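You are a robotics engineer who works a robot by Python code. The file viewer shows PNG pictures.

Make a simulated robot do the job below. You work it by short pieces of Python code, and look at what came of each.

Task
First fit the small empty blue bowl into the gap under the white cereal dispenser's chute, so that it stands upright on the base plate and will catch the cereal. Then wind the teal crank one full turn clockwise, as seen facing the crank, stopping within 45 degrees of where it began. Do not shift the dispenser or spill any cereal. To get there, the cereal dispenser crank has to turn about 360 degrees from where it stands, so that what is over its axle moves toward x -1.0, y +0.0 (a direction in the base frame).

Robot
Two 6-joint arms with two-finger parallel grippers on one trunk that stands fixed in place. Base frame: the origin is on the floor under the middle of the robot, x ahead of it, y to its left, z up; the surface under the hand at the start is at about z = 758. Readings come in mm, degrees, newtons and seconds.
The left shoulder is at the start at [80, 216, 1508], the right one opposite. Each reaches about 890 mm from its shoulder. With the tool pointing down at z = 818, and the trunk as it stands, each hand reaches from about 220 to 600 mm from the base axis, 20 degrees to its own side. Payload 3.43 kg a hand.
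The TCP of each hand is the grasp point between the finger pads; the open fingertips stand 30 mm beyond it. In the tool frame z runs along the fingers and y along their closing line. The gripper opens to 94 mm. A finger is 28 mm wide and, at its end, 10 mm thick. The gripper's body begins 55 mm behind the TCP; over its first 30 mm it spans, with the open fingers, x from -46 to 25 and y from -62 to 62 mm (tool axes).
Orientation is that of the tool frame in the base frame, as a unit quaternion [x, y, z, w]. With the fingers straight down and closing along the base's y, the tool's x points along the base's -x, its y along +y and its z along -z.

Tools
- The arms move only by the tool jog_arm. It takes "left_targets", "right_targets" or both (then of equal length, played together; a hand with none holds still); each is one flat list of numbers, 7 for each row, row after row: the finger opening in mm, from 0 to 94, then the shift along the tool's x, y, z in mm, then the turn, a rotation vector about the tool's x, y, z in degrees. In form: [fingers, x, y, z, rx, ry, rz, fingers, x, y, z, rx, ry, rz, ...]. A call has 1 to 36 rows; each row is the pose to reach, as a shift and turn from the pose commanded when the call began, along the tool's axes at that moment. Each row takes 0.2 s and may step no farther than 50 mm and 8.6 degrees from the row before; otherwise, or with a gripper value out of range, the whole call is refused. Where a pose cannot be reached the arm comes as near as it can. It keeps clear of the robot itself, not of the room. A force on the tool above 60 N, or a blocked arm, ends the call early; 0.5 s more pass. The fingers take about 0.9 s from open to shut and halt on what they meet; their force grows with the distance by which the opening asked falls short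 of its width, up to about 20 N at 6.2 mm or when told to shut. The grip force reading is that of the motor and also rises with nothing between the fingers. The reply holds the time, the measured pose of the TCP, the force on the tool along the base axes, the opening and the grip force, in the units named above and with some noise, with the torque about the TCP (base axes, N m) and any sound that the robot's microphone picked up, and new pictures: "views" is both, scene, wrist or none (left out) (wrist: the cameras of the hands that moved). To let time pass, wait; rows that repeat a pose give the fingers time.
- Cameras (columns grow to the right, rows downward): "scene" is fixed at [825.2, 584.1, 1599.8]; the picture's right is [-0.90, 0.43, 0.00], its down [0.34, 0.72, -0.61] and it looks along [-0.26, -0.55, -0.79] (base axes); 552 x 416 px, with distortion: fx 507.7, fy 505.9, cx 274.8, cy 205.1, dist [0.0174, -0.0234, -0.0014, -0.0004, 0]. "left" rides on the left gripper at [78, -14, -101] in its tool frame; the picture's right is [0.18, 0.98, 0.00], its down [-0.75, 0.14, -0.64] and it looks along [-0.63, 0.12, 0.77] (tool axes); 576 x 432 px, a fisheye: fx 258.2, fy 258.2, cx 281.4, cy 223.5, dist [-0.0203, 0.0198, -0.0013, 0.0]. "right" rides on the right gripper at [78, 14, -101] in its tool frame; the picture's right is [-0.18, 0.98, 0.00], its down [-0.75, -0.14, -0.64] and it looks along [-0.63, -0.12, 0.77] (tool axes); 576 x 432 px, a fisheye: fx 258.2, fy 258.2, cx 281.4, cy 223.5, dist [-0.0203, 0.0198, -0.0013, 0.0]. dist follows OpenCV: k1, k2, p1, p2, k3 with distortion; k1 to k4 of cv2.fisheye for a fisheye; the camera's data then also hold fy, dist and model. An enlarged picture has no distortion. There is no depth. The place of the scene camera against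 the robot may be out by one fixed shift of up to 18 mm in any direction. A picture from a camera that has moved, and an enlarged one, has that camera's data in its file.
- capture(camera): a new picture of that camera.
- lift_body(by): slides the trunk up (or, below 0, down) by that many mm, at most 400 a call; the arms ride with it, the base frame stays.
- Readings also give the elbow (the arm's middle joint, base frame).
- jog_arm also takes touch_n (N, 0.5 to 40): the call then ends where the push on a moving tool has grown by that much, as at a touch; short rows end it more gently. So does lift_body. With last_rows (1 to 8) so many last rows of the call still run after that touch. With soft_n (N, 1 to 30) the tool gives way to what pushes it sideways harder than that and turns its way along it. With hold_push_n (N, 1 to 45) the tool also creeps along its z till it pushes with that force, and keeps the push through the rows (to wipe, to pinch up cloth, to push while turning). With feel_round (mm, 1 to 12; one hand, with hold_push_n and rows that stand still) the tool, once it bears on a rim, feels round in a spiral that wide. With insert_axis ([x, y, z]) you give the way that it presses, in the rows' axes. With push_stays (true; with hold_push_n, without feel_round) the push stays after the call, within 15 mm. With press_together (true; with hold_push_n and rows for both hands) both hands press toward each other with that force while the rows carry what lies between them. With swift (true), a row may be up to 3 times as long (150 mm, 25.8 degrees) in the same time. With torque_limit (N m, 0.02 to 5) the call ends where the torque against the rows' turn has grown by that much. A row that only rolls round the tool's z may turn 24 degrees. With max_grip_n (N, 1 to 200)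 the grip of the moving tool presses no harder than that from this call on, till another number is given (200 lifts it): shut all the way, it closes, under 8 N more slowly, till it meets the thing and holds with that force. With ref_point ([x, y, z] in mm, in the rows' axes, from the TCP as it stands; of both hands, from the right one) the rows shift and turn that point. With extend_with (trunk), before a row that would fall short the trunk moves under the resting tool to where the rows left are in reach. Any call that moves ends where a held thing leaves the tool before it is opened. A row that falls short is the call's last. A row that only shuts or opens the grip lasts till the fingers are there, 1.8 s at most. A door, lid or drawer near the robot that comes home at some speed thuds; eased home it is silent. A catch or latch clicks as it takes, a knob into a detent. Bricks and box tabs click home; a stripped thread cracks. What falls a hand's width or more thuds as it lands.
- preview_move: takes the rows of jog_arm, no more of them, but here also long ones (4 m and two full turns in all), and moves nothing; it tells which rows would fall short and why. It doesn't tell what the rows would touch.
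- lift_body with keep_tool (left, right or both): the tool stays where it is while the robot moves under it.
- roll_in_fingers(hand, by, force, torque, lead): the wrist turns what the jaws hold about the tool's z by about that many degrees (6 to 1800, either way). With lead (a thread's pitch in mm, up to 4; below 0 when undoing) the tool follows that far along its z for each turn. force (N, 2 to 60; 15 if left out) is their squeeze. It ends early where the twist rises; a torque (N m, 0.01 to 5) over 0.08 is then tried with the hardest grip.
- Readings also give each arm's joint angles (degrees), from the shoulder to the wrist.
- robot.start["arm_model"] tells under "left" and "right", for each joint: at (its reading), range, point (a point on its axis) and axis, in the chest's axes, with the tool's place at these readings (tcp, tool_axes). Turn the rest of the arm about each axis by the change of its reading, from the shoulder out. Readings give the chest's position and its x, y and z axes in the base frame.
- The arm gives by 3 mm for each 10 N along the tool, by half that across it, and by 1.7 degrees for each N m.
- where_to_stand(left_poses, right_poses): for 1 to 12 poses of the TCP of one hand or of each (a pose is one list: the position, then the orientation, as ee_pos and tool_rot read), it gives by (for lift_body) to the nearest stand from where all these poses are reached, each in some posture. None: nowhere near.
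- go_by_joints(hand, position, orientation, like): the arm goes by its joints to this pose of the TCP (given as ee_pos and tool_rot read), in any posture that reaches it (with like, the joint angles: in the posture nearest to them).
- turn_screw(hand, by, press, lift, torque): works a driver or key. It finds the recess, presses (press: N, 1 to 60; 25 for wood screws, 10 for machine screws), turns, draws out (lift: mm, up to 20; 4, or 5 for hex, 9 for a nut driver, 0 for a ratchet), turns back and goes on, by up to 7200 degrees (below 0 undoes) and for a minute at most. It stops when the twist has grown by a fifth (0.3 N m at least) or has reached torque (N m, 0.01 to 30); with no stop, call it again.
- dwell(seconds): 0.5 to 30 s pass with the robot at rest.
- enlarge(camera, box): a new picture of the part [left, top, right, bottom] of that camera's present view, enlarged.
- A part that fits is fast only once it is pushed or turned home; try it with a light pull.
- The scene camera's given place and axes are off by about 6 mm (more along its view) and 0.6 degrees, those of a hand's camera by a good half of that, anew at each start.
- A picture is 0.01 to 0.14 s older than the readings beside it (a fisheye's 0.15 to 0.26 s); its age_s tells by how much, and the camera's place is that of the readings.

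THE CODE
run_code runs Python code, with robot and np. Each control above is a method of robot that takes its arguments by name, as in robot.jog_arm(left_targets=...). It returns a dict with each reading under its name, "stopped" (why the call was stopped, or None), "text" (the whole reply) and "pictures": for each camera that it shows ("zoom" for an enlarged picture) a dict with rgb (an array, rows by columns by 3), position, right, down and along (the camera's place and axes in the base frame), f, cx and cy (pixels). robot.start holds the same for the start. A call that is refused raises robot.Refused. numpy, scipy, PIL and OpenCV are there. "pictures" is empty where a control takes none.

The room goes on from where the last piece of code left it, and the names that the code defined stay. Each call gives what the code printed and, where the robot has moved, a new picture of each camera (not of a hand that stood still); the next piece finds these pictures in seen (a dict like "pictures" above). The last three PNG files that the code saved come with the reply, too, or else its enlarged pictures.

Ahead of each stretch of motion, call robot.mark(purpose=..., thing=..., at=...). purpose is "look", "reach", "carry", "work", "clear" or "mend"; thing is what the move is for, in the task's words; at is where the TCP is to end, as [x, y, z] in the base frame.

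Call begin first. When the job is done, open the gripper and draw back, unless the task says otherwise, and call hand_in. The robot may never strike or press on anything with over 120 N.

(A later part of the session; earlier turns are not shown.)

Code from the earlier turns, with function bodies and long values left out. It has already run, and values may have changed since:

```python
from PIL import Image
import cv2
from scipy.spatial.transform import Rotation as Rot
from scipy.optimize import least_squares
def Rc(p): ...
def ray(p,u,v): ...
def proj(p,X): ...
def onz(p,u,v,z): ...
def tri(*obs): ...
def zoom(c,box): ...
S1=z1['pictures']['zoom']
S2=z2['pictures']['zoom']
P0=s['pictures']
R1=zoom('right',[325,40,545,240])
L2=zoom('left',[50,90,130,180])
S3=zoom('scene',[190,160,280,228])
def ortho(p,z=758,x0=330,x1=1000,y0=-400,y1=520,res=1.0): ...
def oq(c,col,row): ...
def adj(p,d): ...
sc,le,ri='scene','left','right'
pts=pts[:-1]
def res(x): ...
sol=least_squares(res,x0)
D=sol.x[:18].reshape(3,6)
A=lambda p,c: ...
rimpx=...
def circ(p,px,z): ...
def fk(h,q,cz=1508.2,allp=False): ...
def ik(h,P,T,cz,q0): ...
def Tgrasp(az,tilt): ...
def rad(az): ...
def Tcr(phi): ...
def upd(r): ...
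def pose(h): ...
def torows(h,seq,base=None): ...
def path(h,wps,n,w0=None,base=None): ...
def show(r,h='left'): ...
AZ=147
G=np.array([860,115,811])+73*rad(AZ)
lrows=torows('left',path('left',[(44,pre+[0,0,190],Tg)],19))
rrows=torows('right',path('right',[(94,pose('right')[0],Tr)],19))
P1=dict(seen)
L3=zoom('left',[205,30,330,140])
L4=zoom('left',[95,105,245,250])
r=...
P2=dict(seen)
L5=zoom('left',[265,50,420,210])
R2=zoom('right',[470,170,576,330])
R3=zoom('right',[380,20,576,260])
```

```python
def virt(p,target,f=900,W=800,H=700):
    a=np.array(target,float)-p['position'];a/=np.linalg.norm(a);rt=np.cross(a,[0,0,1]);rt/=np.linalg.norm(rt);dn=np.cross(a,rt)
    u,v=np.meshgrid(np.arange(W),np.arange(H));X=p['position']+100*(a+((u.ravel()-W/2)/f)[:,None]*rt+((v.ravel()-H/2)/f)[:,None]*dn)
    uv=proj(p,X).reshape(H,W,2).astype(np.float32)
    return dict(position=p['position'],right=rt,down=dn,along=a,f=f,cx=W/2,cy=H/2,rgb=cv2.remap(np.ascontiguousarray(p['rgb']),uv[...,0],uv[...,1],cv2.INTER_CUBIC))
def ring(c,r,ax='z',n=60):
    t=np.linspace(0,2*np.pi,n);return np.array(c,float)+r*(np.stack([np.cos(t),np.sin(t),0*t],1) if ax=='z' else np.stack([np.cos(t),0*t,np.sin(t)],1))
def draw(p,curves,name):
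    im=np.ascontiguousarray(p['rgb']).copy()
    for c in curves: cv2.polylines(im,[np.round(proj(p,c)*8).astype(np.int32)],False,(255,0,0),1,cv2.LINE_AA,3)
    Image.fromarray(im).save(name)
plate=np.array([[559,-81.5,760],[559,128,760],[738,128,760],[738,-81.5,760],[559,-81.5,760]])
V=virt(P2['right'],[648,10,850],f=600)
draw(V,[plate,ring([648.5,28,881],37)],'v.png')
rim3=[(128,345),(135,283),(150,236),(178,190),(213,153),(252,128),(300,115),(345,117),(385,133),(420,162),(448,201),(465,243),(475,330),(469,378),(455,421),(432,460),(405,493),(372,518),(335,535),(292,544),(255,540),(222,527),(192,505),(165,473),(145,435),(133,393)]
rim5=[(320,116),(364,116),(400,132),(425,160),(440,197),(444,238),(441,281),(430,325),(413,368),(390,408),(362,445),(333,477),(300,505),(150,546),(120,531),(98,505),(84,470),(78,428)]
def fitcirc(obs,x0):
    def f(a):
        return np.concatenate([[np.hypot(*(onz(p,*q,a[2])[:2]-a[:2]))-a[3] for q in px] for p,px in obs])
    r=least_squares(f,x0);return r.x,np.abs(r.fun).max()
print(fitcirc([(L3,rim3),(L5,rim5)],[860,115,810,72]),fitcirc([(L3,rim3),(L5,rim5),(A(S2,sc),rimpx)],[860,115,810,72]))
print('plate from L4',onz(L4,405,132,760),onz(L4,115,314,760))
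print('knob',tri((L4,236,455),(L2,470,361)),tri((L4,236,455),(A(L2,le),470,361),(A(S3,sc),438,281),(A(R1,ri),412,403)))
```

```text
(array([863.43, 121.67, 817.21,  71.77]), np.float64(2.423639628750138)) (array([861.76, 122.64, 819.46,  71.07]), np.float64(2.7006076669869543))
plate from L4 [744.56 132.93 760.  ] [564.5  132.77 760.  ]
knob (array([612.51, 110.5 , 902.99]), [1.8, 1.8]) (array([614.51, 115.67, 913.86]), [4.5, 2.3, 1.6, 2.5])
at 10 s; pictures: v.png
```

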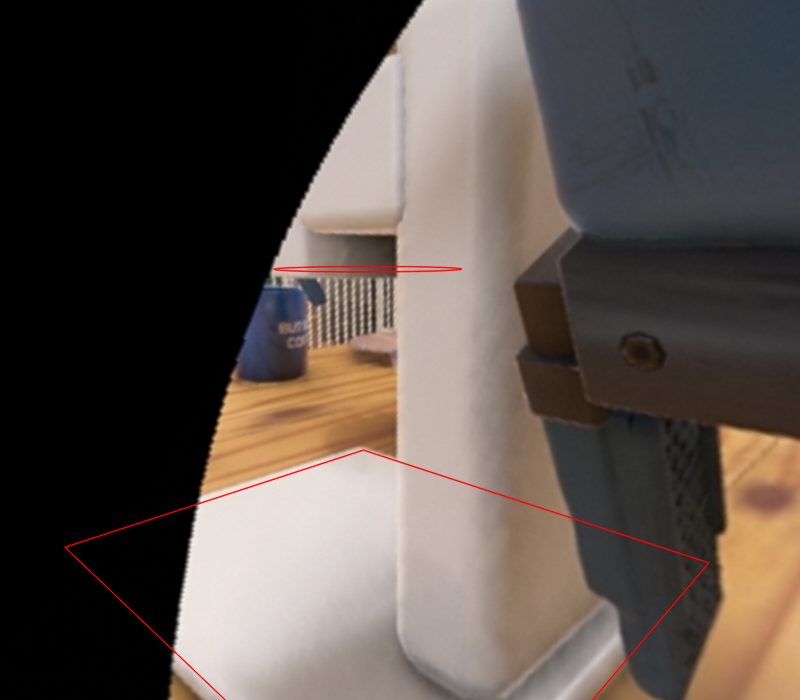

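```python
def adj(p,d):
    q=dict(p);C=Rc(p);C2=C@Rot.from_rotvec(np.radians(d[3:])).as_matrix()
    q['position']=p['position']+C@d[:3];q['right'],q['down'],q['along']=C2.T
    return q
pts[6][1].append((le,L4,115,314));pts[7][1].append((le,L4,406,132));pts[9][1].append((le,L4,236,455))
pts[7][1].append((ri,P2[ri],*proj(P2[ri],ray(V,362,447)[0]+100*ray(V,362,447)[1])[0]))
pts[5][1].append((ri,P2[ri],401,45))
pts[0][1].append((le,P1[le],291,161));pts[1][1].append((le,P1[le],174,30));pts[1][1].append((le,P2[le],192,24));pts[2][1].append((ri,P2[ri],342,78));pts[0][1].append((ri,P1[ri],336,132))
def solve():
    global D,sol
    x0=np.r_[np.zeros(18),751,758,np.concatenate([tri(*[o[1:] for o in ob])[0] for k,ob in pts])]
    sol=least_squares(res,x0,loss='soft_l1');D=sol.x[:18].reshape(3,6);print(D,sol.x[18:20],sol.cost);print(sol.x[20:].reshape(-1,3))
solve()
print(fitcirc([(A(L3,le),rim3),(A(L5,le),rim5)],[860,115,810,72]))
B,e=fitcirc([(A(L3,le),rim3),(A(L5,le),rim5),(A(S2,sc),rimpx)],[860,115,810,72]);print(B,e)
# profile: where a ring with this axis fits
for name,obs in (('knee',[(A(L3,le),[(403,330),(396,265),(391,392),(360,433),(328,459),(280,476)]),(A(S2,sc),[(186,240),(215,178),(285,134),(350,140),(405,180)])]),('floor',[(A(L3,le),[(192,325),(220,255),(270,235),(318,268),(331,325),(290,402),(225,395)]),(A(S2,sc),[(246,260),(280,207),(330,193),(378,230),(350,290),(290,310)])])):
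    print(name,fitcirc(obs,[862,120,780,50]))
Pl,Tl=pose('left')
for q in [(103,300),(459,322),(128,236),(445,275),(100,310),(68,390),(478,400),(462,335)]:
    o,d=ray(P2[le],*q);o=Tl.T@(o-Pl);d=Tl.T@d;print(q,o+d*(16-o[0])/d[0],o+d*(24-o[0])/d[0])
print([onz(A(S1,sc),186,209,sol.x[19]),onz(A(L2,le),318,183,sol.x[19]),onz(A(L2,le),372,318,sol.x[19])])
for z in (876,880): print('housing bottom',z,circ(A(S3,sc),[(92,220),(115,252),(155,275),(205,282),(255,275)],z))
```

```text
[[ 5.31  4.47  5.88 -0.14  0.23  0.38]
 [-2.45  6.19  1.02 -0.15  0.05 -0.19]
 [ 2.89  5.45  2.75  0.12 -0.   -0.11]] [756.01 764.78] 27.36074375342175
[[ 856.23  -77.53  756.03]
 [ 781.8   260.93  756.01]
 [ 587.76 -112.2   756.03]
 [ 400.17  385.78  756.02]
 [ 399.93  -56.13  756.01]
 [ 560.03  -78.71  764.73]
 [ 559.28  129.35  764.78]
 [ 738.7   128.53  764.81]
 [ 738.8   -79.18  764.8 ]
 [ 614.25  116.33  919.17]
 [ 610.26   81.66  922.66]
 [ 400.56   90.96  755.99]]
(array([857.43, 117.63, 819.5 ,  71.78]), np.float64(1.9292655746308611))
[858.23 117.8  818.62  71.93] 3.7440943954321995
knee (array([860.69, 117.77, 790.22,  51.9 ]), np.float64(2.499263028954573))
floor (array([858.64, 118.37, 767.97,  30.84]), np.float64(1.804430075952741))
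(103, 300) [ 16.   -51.24 -71.93] [ 24.   -46.15 -75.87]
(459, 322) [ 16.    62.23 -69.07] [ 24.    52.13 -73.4 ]
(128, 236) [ 16.   -53.88 -46.66] [ 24.   -48.45 -53.99]
(445, 275) [ 16.    66.26 -46.52] [ 24.    55.61 -53.87]
(100, 310) [ 16.   -50.8  -75.14] [ 24.   -45.78 -78.65]
(68, 390) [ 16.   -51.33 -98.56] [ 24.   -46.23 -98.94]
(478, 400) [ 16.    58.38 -98.37] [ 24.    48.79 -98.78]
(462, 335) [ 16.    61.11 -74.43] [ 24.    51.16 -78.04]
[array([694.44, -40.19, 764.78]), array([607.95, -40.11, 764.78]), array([670.2 , -39.81, 764.78])]
housing bottom 876 (array([647.24,  23.41,  37.45]), np.float64(0.2))
housing bottom 880 (array([648.2 ,  26.56,  37.24]), np.float64(0.2))
at 10 s; pictures: none, as the robot has not moved
```

```python
L6=zoom('left',[205,120,375,275])
def totool(p,P,T):
    q=dict(p);q['position']=T.T@(p['position']-P)
    for k in('right','down','along'):q[k]=T.T@p[k]
    return q
ct=totool(P2[le],Pl,Tl);print(ct['position'])
def sh(p,y): q=dict(p);q['position']=p['position']-[0,y,0];return q
for c in (ct,A(ct,le)):
    print(tri((sh(c,-46.95),204,143),(sh(c,-21.55),248,149),(sh(c,46.95),369,172),(sh(c,21.55),329,164)))
draw(A(L5,le),[ring(B[:3],B[3]),ring([*B[:2],800],64),ring([*B[:2],788],56)],'b.png')
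Image.fromarray(L6['rgb']).save('l6.png')
```

```text
[  75.77  -13.26 -101.42]
(array([19.12,  1.73, 24.72]), [0.5, 0.8, 0.3, 0.7])
(array([13.05,  0.38, 21.39]), [0.5, 0.8, 0.3, 0.7])
at 10 s; pictures: b.png, l6.png
```

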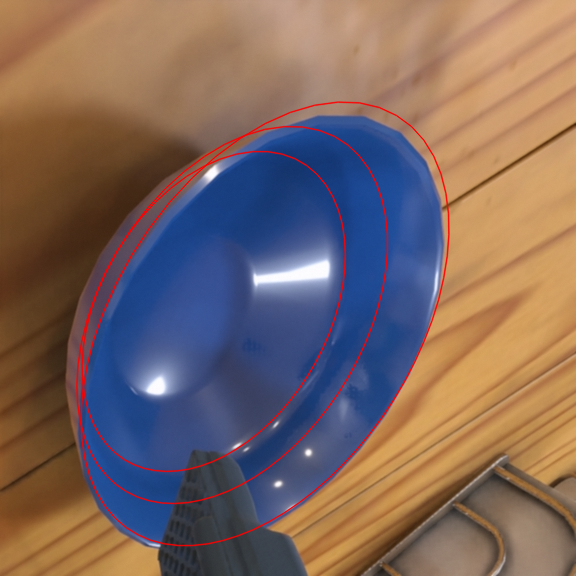

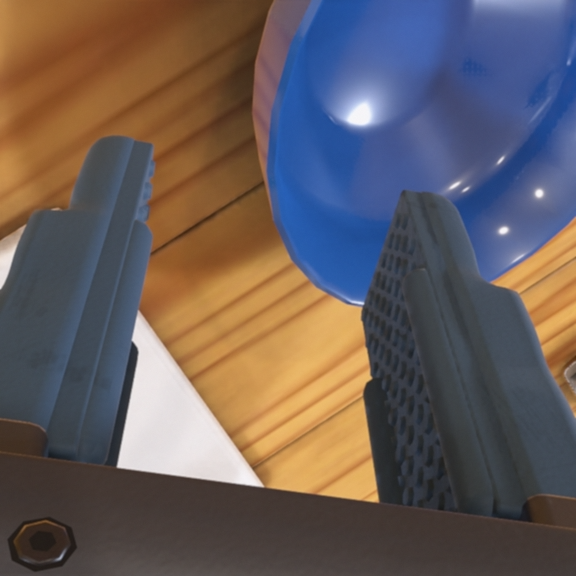

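```python
BC=np.array([860.5,119.5,0]);Tg=Tgrasp(AZ,24);G=BC+[0,0,806]+66.5*rad(AZ)-17*Tg[:,2];print(G)
rows=torows('left',path('left',[(43,G,Tg)],8,w0=43))
pv=robot.preview_move(left_targets=rows)['text'];print(pv)
if 'every row' in pv:
    robot.mark(purpose='reach',thing='small empty blue bowl',at=[float(v) for v in G])
    r=upd(robot.jog_arm(left_targets=rows,views='none'));show(r)
    L7=zoom('left',[190,70,400,280])
```

```text
[798.93 159.48 821.53]
every row is in reach
stopped None ('ee_pos', [798.3, 159.1, 822.1]) ('contact_force', [-0.1, -0.1, -0.6]) ('wrist_torque', [0.0, -0.01, 0.02]) ('gripper_width', 43.1) ('grip_force', 0.2) ('joint angles', [-0.9, 58.4, 0.0, 39.9, 13.1, -77.7, -122.2])
at 12 s; pictures: scene, left, 026_zoom.png
```

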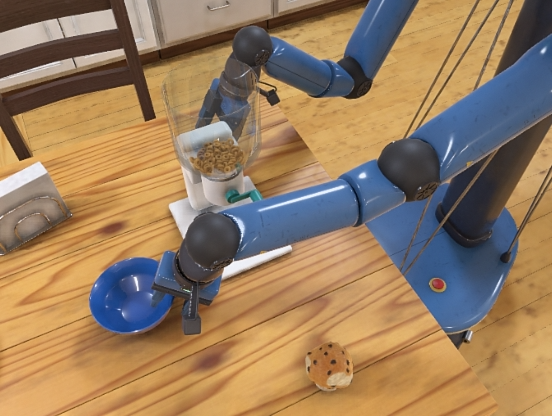

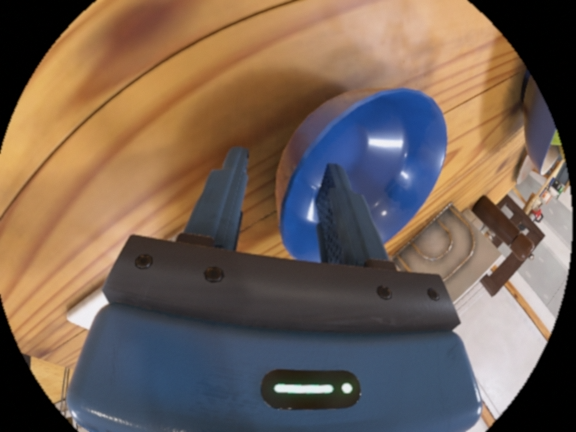

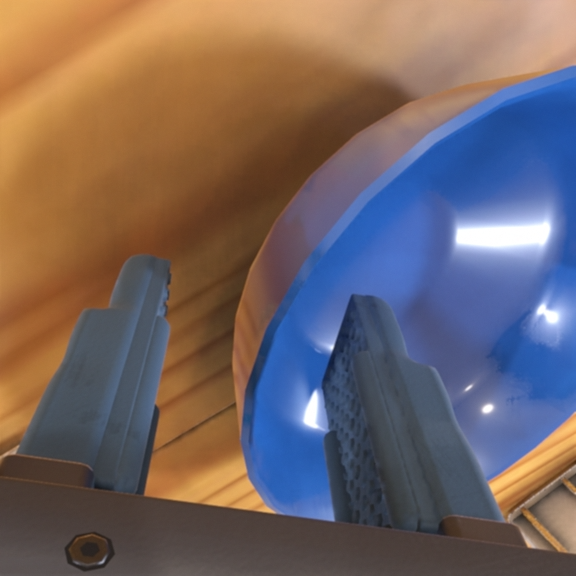

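```python
L8=zoom('left',[265,75,460,270])
r=upd(robot.jog_arm(left_targets=[0,0,0,0,0,0,0],views='none'));show(r)
L9=zoom('left',[265,75,460,270])
```

```text
stopped None ('ee_pos', [800.0, 158.2, 822.0]) ('contact_force', [0.8, -0.3, -0.7]) ('wrist_torque', [-0.01, 0.05, -0.02]) ('gripper_width', 5.6) ('grip_force', 19.8) ('joint angles', [-0.9, 58.7, 0.0, 39.4, 13.1, -77.5, -122.3])
at 13 s; pictures: scene, left, 028_zoom.png, 030_zoom.png
```

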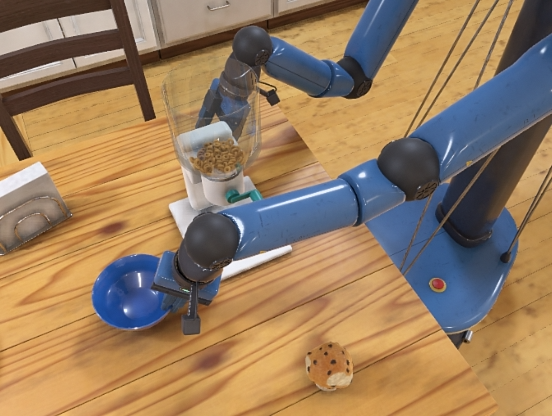

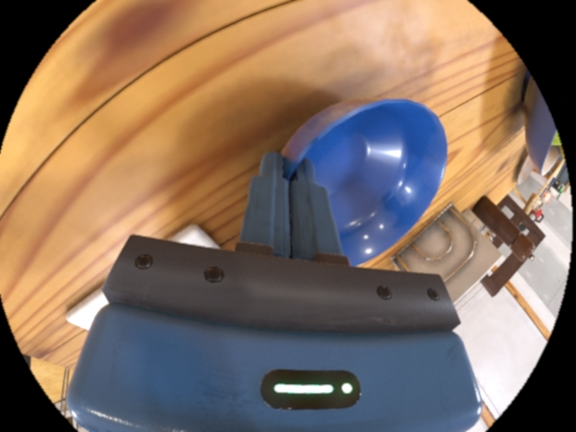

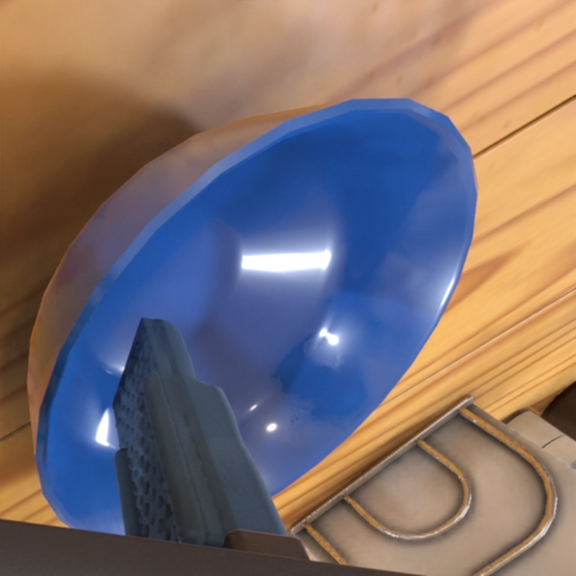

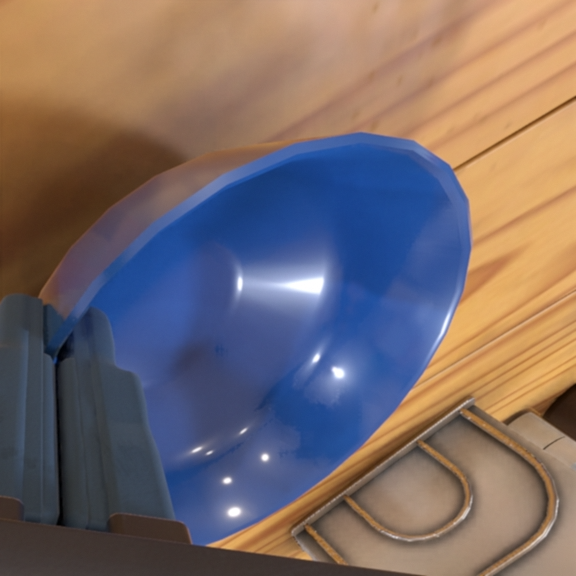

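```python
def fit3(obs,x0,r=71.8):
    def f(a):
        n=np.array([a[3],a[4],1.]);n/=np.linalg.norm(n);out=[]
        for p,px in obs:
            for q in px:
                o,d=ray(p,*q);X=o+d*((a[:3]-o)@n)/(d@n);out.append(np.linalg.norm(X-a[:3])-r)
        return out
    k=least_squares(f,[*x0,0,0]);n=np.array([k.x[3],k.x[4],1.]);return k.x[:3],n/np.linalg.norm(n),np.degrees(np.arctan(k.x[3:])),np.abs(k.fun).max()
rim8=[(36,455),(40,408),(63,343),(108,272),(160,213),(222,160),(288,121),(352,99),(408,98),(446,116),(470,148),(478,190),(474,236),(461,280),(440,323),(413,365),(380,405),(345,440),(305,473),(44,495),(62,521)]
rim9=[(92,284),(160,219),(222,175),(295,143),(360,132),(413,140),(449,165),(468,200),(472,243),(465,288),(448,331),(424,372),(393,413),(358,450),(318,485),(275,514),(230,537)]
print(fit3([(L8,rim8)],[860,120,817]));c9=fit3([(L9,rim9)],[860,120,817]);print(c9)
print(fitcirc([(L3,rim3),(L5,rim5),(L8,rim8)],[860,115,810,72]))
Pl,Tl=pose('left');cb=Tl.T@(c9[0]-Pl);nb=Tl.T@c9[1];print(cb,nb)
```

```text
(array([862.94, 122.01, 815.96]), array([-0.02,  0.  ,  1.  ]), array([-0.9 ,  0.07]), np.float64(0.5372876937274498))
(array([856.83, 118.33, 820.32]), array([-0.06,  0.04,  1.  ]), array([-3.25,  2.09]), np.float64(0.30900794743355675))
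(array([863.74, 121.27, 816.13,  72.29]), np.float64(2.909178786663176))
[-2.78 62.54 30.06] [-0.01  0.35 -0.94]
at 13 s; pictures: none, as the robot has not moved
```

```python
def boxpts(x,y,z,n=7): return np.array(np.meshgrid(np.linspace(*x,n),np.linspace(*y,n),np.linspace(*z,n))).reshape(3,-1).T
GP=np.vstack([boxpts((-25,25),(-55,55),(-110,-55)),boxpts((-46,-25),(-22,22),(-105,-55)),boxpts((62,98),(-32,4),(-125,-85))]+[ring([0,0,z],42,n=24) for z in range(-245,-105,15)])
def dcyl(X,c,r,z0,z1): return np.hypot(np.maximum(0,np.hypot(X[:,0]-c[0],X[:,1]-c[1])-r),np.maximum(0,np.maximum(z0-X[:,2],X[:,2]-z1))).min()
def dbox(X,lo,hi): return np.linalg.norm(np.maximum(0,np.maximum(np.array(lo)-X,X-np.array(hi))),axis=1).min()
def clear(X): return dict(hous=dcyl(X,(649,28),38,877,975),hop=dcyl(X,(649,28),72,975,1122),crank=min(dbox(X,(604,74,906),(623,117,927)),dbox(X,(604,60,902),(662,83,929))),col=min(dbox(X,(602,-68,760),(696,-40,1000)),dbox(X,(612,-42,897),(686,10,960))))
def bowlpose(c,az,tilt=24):
    T=Tgrasp(az,tilt);return (0,np.array(c,float)-T@cb,T)
wps=[bowlpose((848,124,843),147),bowlpose((770,175,850),156),bowlpose((680,186,850),170),bowlpose((630,155,849),180),bowlpose((621,105,846),182),bowlpose((630,58,843),182)]
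seq=path('left',wps,24,w0=0)
for w,p,t in seq:
    print(p,{k:round(float(v)) for k,v in clear(GP@t.T+p).items()},round(min(clear(ring(p+t@cb,73)).values())))
rows=torows('left',seq);pv=robot.preview_move(left_targets=rows)['text'];print(pv)
ok=min(min(clear(GP@t.T+p).values()) for w,p,t in seq)>18
if 'every row' in pv and ok:
    robot.mark(purpose='carry',thing='small empty blue bowl',at=[float(v) for v in bowlpose((646,36,829),182)[1]])
    r=upd(robot.jog_arm(left_targets=rows,views='both'));show(r)
    L10=zoom('left',[265,75,460,270])
```

```text
[798.87 159.09 827.2 ] {'hous': 108, 'hop': 79, 'crank': 93, 'col': 141} 126
[796.04 161.07 837.49] {'hous': 108, 'hop': 79, 'crank': 93, 'col': 141} 120
[790.36 164.73 845.36] {'hous': 108, 'hop': 78, 'crank': 92, 'col': 141} 115
[778.83 172.72 847.92] {'hous': 107, 'hop': 77, 'crank': 91, 'col': 141} 110
[763.23 183.31 849.81] {'hous': 107, 'hop': 76, 'crank': 85, 'col': 144} 103
[745.18 194.01 851.07] {'hous': 108, 'hop': 77, 'crank': 80, 'col': 149} 97
[726.28 202.32 851.79] {'hous': 107, 'hop': 78, 'crank': 76, 'col': 153} 91
[708.13 205.75 852.02] {'hous': 104, 'hop': 76, 'crank': 70, 'col': 155} 84
[690.23 205.57 852.02] {'hous': 99, 'hop': 73, 'crank': 61, 'col': 154} 77
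[671.34 205.02 852.02] {'hous': 96, 'hop': 72, 'crank': 53, 'col': 152} 70
[652.25 204.11 852.02] {'hous': 95, 'hop': 72, 'crank': 46, 'col': 151} 64
[633.7  202.85 852.02] {'hous': 96, 'hop': 74, 'crank': 42, 'col': 149} 60
[616.48 201.26 852.02] {'hous': 98, 'hop': 77, 'crank': 39, 'col': 147} 57
[600.09 197.16 851.97] {'hous': 99, 'hop': 78, 'crank': 37, 'col': 143} 54
[583.21 186.45 851.76] {'hous': 96, 'hop': 73, 'crank': 36, 'col': 136} 47
[568.89 172.01 851.42] {'hous': 91, 'hop': 67, 'crank': 30, 'col': 125} 39
[560.39 157.05 851.  ] {'hous': 82, 'hop': 59, 'crank': 22, 'col': 115} 33
[555.83 140.5  850.21] {'hous': 71, 'hop': 50, 'crank': 20, 'col': 102} 29
[552.62 121.64 849.05] {'hous': 59, 'hop': 40, 'crank': 23, 'col': 89} 30
[551.61 103.04 847.88] {'hous': 48, 'hop': 31, 'crank': 24, 'col': 76} 31
[553.34  85.15 846.77] {'hous': 37, 'hop': 24, 'crank': 22, 'col': 59} 32
[556.31  71.74 845.91] {'hous': 29, 'hop': 18, 'crank': 20, 'col': 46} 33
[559.02  62.82 845.32] {'hous': 24, 'hop': 14, 'crank': 17, 'col': 38} 29
[560.58  58.35 845.02] {'hous': 22, 'hop': 12, 'crank': 16, 'col': 33} 25
every row is in reach
at 13 s; pictures: scene
```

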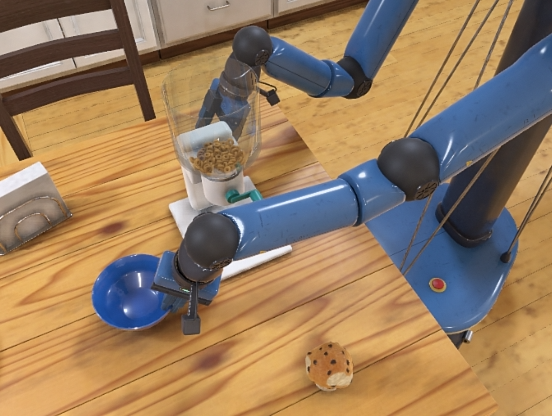

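```python
V1=virt(A(P1[ri],ri),[649,28,1000],f=800)
cur=[ring([649,28,z],r_) for z,r_ in ((955,37.5),(1000,70),(1118,70))]
draw(V1,cur,'v1.png')
V2=virt(A(P0[le],le),[649,28,980],f=1000);draw(V2,cur,'v2.png')
V3=virt(A(S1,sc),[649,28,960],f=3000);draw(V3,cur,'v3.png')
```

```text
at 13 s; pictures: v1.png, v2.png, v3.png
```

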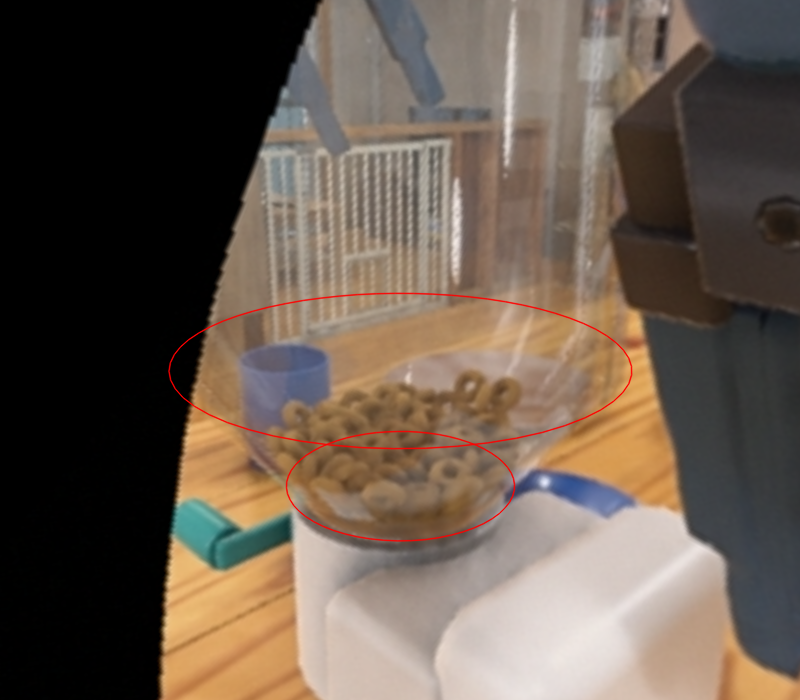

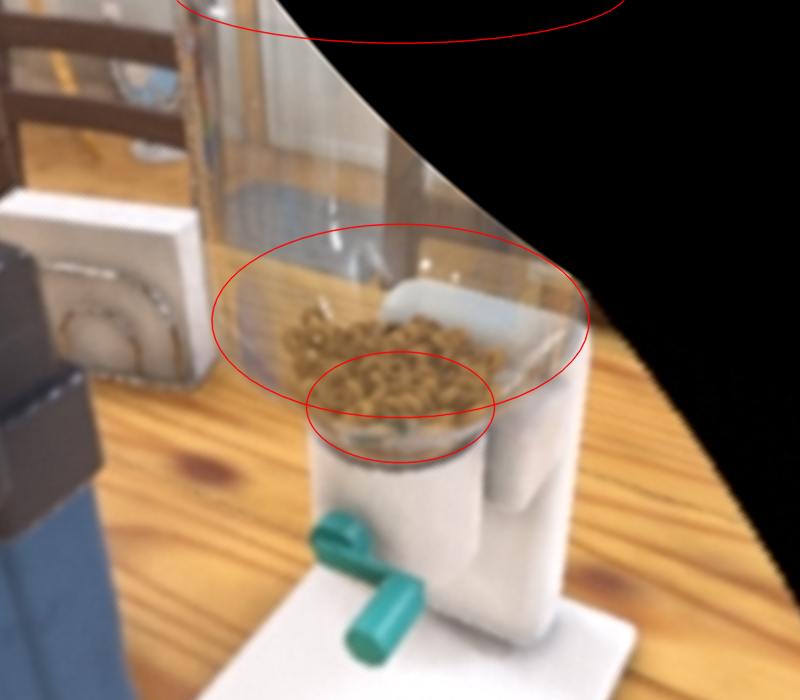

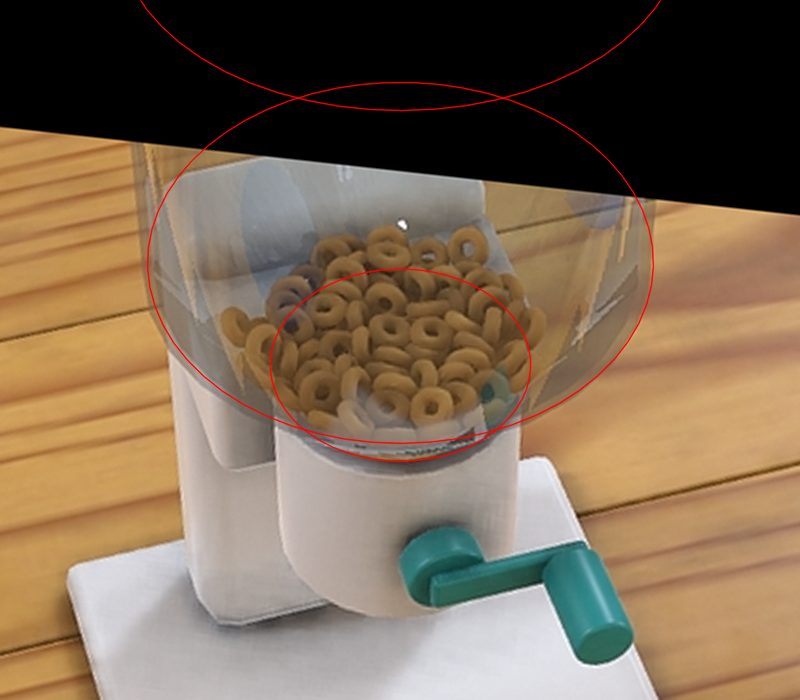

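```python
def clear(X): return dict(hous=dcyl(X,(649,28),37,877,950),hop=min(dcyl(X,(649,28),37+34*k,946+50*k,1122) for k in np.linspace(0,1,12)),crank=min(dbox(X,(604,74,906),(623,117,927)),dbox(X,(604,74,905),(662,83,925)),dbox(X,(635,60,901),(663,78,930))),col=min(dbox(X,(602,-68,760),(696,-40,1000)),dbox(X,(612,-42,897),(686,10,960))))
wps=[bowlpose((848,124,843),147),bowlpose((770,172,848),156),bowlpose((680,186,848),170),bowlpose((627,155,847),180),bowlpose((618,105,845),182),bowlpose((627,58,842),182)]
seq=path('left',wps,24,w0=0)
m=min(min(clear(GP@t.T+p).values()) for w,p,t in seq);print(m)
w,p,t=bowlpose((646,36,829),182);print(clear(GP@t.T+p))
rows=torows('left',seq);pv=robot.preview_move(left_targets=rows)['text'];print(pv)
if 'every row' in pv and m>18:
    robot.mark(purpose='carry',thing='small empty blue bowl',at=[float(v) for v in p])
    r=upd(robot.jog_arm(left_targets=rows,views='both'));show(r)
    L10=zoom('left',[265,75,460,270])
```

```text
19.13997466563353
{'hous': np.float64(7.278724775864852), 'hop': np.float64(20.099828084146274), 'crank': np.float64(11.776373087610793), 'col': np.float64(7.083827065949439)}
every row is in reach
stopped None ('ee_pos', [556.7, 60.5, 843.5]) ('contact_force', [1.0, 0.0, -3.1]) ('wrist_torque', [0.0, 0.21, -0.02]) ('gripper_width', 5.6) ('grip_force', 20.3) ('joint angles', [-21.9, 21.9, 0.0, 112.3, -10.2, -111.7, -72.1])
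at 18 s; pictures: scene, left, 036_zoom.png
```

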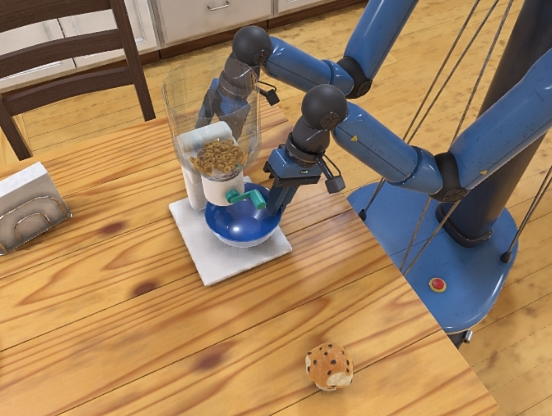

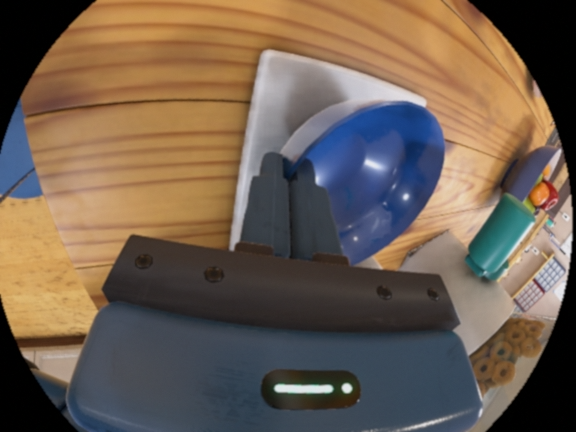

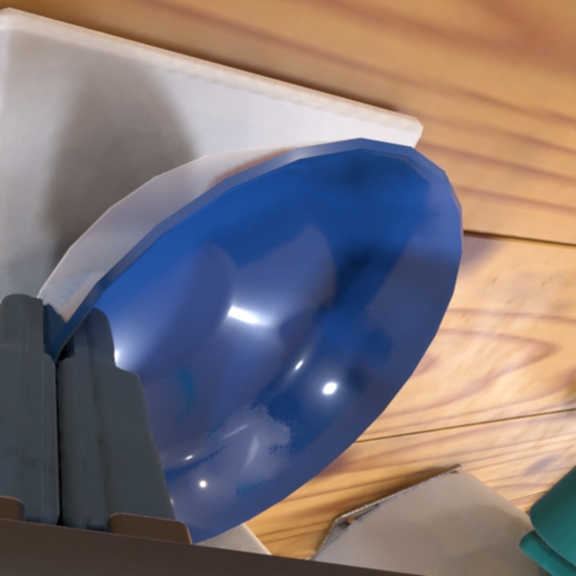

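```python
P3=dict(seen);P3[ri]=robot.capture(camera='right')['pictures']['right']
rim10=[(92,284),(158,221),(222,178),(295,148),(361,138),(412,147),(444,171),(461,205),(464,248),(456,292),(440,334),(416,376),(386,414),(352,449),(314,483),(272,511),(226,534)]
c10=fit3([(L10,rim10)],[627,58,842]);print(c10)
Pl,Tl=pose('left');cb=Tl.T@(c10[0]-Pl);nb=Tl.T@c10[1];print(cb,nb,Tl.T@(L10['position']-Pl))
for z in (760,764):print(onz(L10,6,10,z),onz(L10,421,120,z))
draw(P3[le],[plate,ring([649,28,879],36),ring([614,116,917],9,'y'),ring([649,77,915],13,'y')],'a.png')
V4=virt(P3[le],[630,80,910],f=600);draw(V4,[ring([649,28,879],36),ring([614,116,917],9,'y'),ring([649,77,915],13,'y')],'b.png')
V5=virt(A(P3[ri],ri),[630,10,830],f=600);draw(V5,[plate,ring([649,28,879],36),ring(c10[0],72)],'c.png')
```

```text
(array([627.83,  56.24, 837.17]), array([-0.06, -0.01,  1.  ]), array([-3.64, -0.75]), np.float64(0.5848289150898438))
[-6.44 62.21 34.73] [-0.01  0.35 -0.94] [  76.28  -15.37 -100.9 ]
[566.32 131.65 760.  ] [749.21 131.18 760.  ]
[564.73 131.73 764.  ] [743.31 131.27 764.  ]
at 18 s; pictures: a.png, b.png, c.png
```

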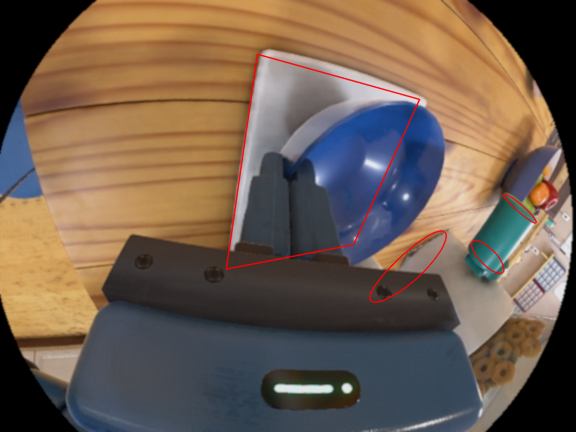

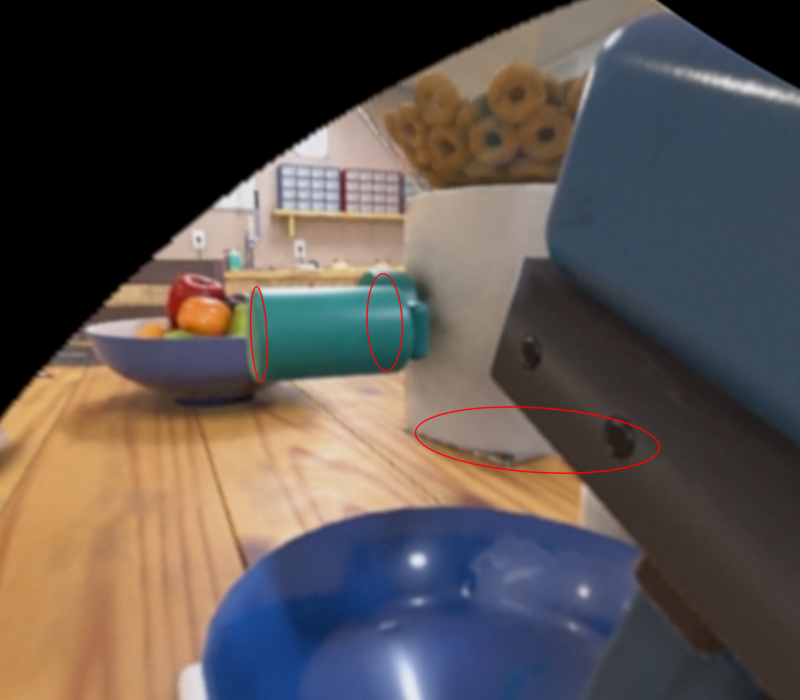

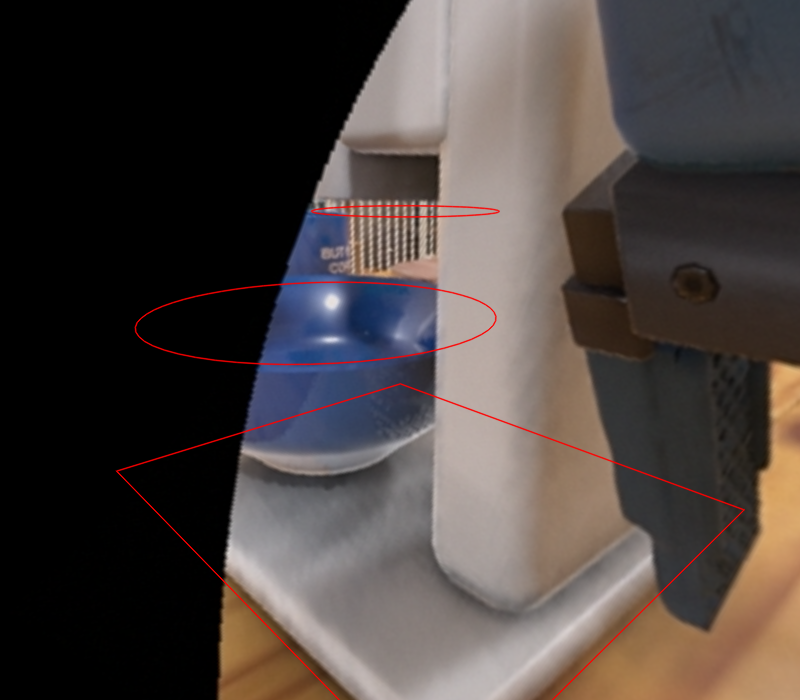

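```python
Pl,Tl=pose('left')
seq=[(0,Pl+np.array(d),Tl) for d in [(3,-4,0),(7,-9,-.5),(12,-13,-1),(16,-15.5,-2),(19,-17,-3.5),(20.5,-17.5,-5.5),(21,-17.5,-7.5),(21,-17.5,-9),(21,-17.5,-10),(21,-17.5,-11),(21,-17.5,-12),(21,-17.5,-13),(21,-17.5,-14),(21,-17.5,-15),(21,-17.5,-16)]]
robot.mark(purpose='carry',thing='small empty blue bowl',at=[float(v) for v in Pl+[21,-17.5,-11]])
r=upd(robot.jog_arm(left_targets=torows('left',seq),touch_n=3,views='both'));show(r);print(r['text'])
L11=zoom('left',[265,75,460,270])
```

```text
stopped stopped in row 6 (left hand): the force on the tool changed by as much as was asked; the commanded pose now lies on the row's line, as far along as the tool got ('ee_pos', [571.9, 45.8, 841.4]) ('contact_force', [-0.2, 2.4, -1.9]) ('wrist_torque', [-0.01, 0.19, 0.08]) ('gripper_width', 5.6) ('grip_force', 20.0) ('joint angles', [-23.0, 24.3, 0.0, 107.8, -10.6, -109.9, -70.8])
clock: 20.2
left_ee_pos: [571.9, 45.8, 841.4]
left_tool_rot: [0.681, 0.702, 0.15, 0.145]
left_contact_force: [-0.2, 2.4, -1.9]
left_wrist_torque: [-0.01, 0.19, 0.08]
left_gripper_width: 5.6
left_grip_force: 20.0
left_joint angles: [-23.0, 24.3, 0.0, 107.8, -10.6, -109.9, -70.8]
left_elbow: [249.5, 143.9, 842.2]
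right_ee_pos: [597.5, -162.5, 834.5]
right_tool_rot: [0.0, 0.971, -0.001, 0.239]
right_contact_force: [0.1, -1.0, -0.3]
right_wrist_torque: [0.0, 0.0, 0.0]
right_gripper_width: 93.9
right_grip_force: 0.0
right_joint angles: [-7.1, 20.8, 0.0, 111.0, -3.5, -104.2, 5.4]
right_elbow: [242.6, -196.4, 832.5]
left joints allow a turn about the tool's z of: [100.0, -240.0]
trunk travel left (down, up): [-490.0, 350.0]
chest position: [0.3, 0.4, 1157.9]
chest axes: [[1.0, 0.0001, -0.0006], [-0.0001, 1.0, -0.0003], [0.0006, 0.0003, 1.0]]
stopped in row 6 (left hand): the force on the tool changed by as much as was asked; the commanded pose now lies on the row's line, as far along as the tool got
at 20 s; pictures: scene, left, 040_zoom.png
```

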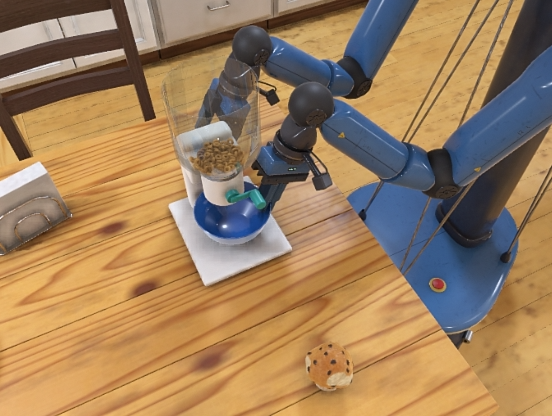

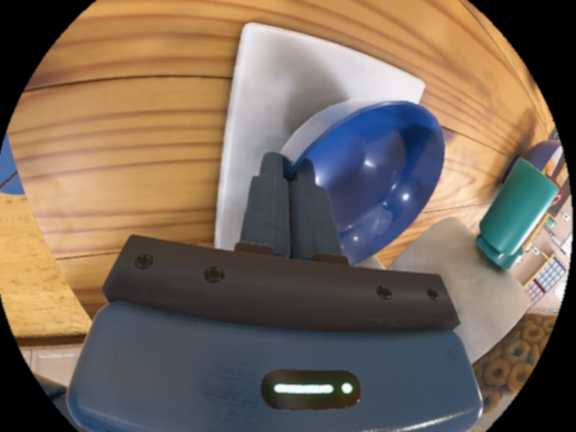

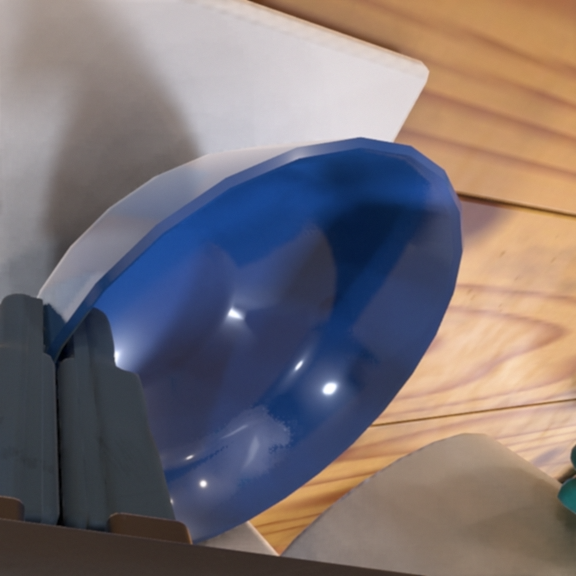

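```python
P4=dict(seen);P4[ri]=robot.capture(camera='right')['pictures']['right']
Pl,Tl=pose('left');cB=Pl+Tl@cb;print(cB,clear(GP@Tl.T+Pl))
V5=virt(P4[ri],[630,10,830],f=700);draw(V5,[],'c.png')
S7=zoom('scene',[165,140,325,290]);Image.fromarray(S7['rgb']).resize((1104,834),Image.BICUBIC).save('d.png')
V6=virt(P4[le],[640,0,850],f=700);draw(V6,[np.array([[690,y,760],[690,y,900]]) for y in(-40,-30)],'e.png')
```

```text
[643.03  41.54 835.07] {'hous': np.float64(11.871360934608354), 'hop': np.float64(18.130258471758047), 'crank': np.float64(5.6475771363269445), 'col': np.float64(16.39461105270385)}
at 20 s; pictures: c.png, d.png, e.png
```

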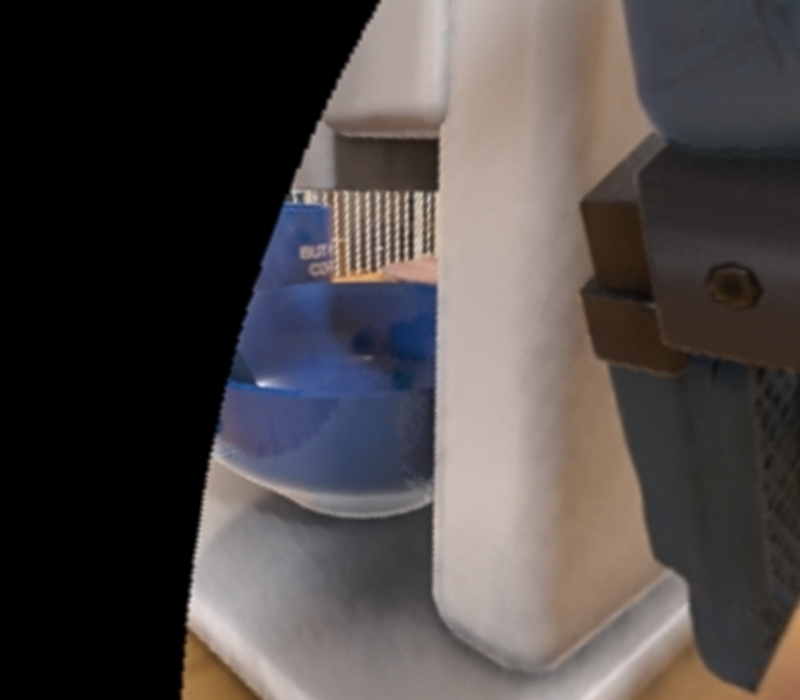

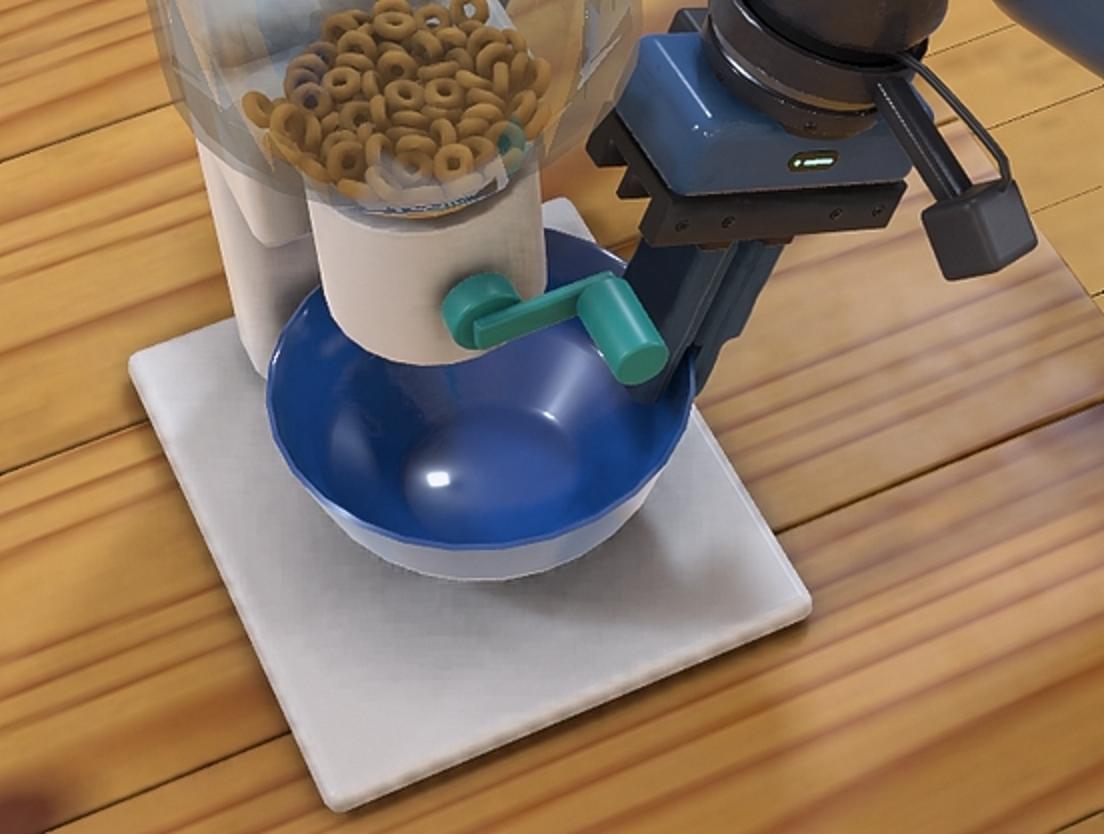

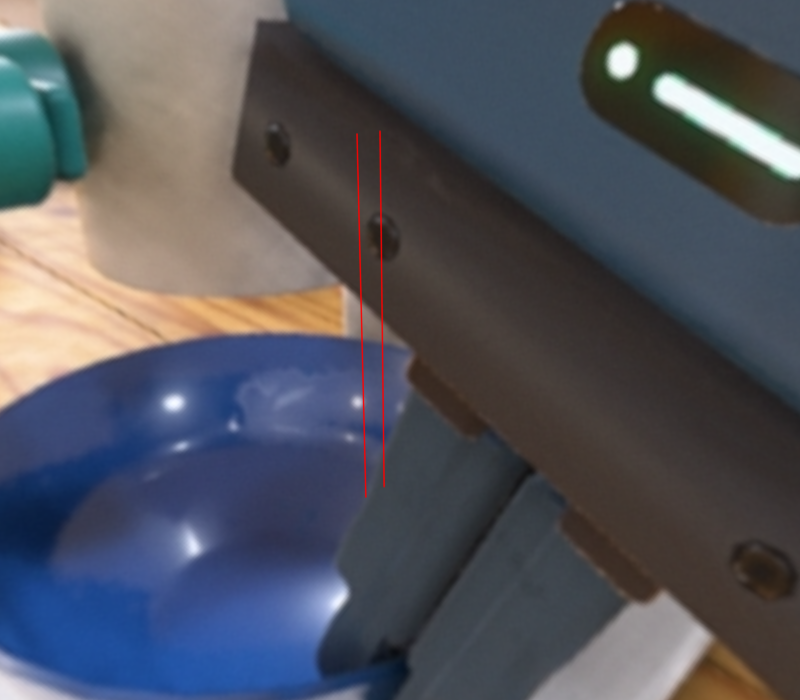

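```python
Pl,Tl=pose('left')
seq=[(0,Pl+np.array(d),Tl) for d in [(1,1.5,-1),(3,1.8,-3),(4.5,1.8,-5),(5.5,1.8,-7),(6,1.8,-8),(6,1.8,-9),(6,1.8,-10),(6,1.8,-11),(6,1.8,-12),(6,1.8,-13),(6,1.8,-14)]]
robot.mark(purpose='carry',thing='small empty blue bowl',at=[float(v) for v in Pl+[6,1.8,-9]])
r=upd(robot.jog_arm(left_targets=torows('left',seq),touch_n=4,views='both'));show(r)
L11=zoom('left',[265,75,460,270])
```

```text
stopped stopped in row 8 (left hand): the force on the tool changed by as much as was asked; the commanded pose now lies on the row's line, as far along as the tool got ('ee_pos', [579.5, 44.5, 834.4]) ('contact_force', [0.1, -0.1, -0.9]) ('wrist_torque', [0.0, 0.15, -0.01]) ('gripper_width', 5.6) ('grip_force', 20.5) ('joint angles', [-22.6, 24.5, 0.0, 106.1, -10.2, -108.1, -70.8])
at 22 s; pictures: scene, left, 045_zoom.png
```

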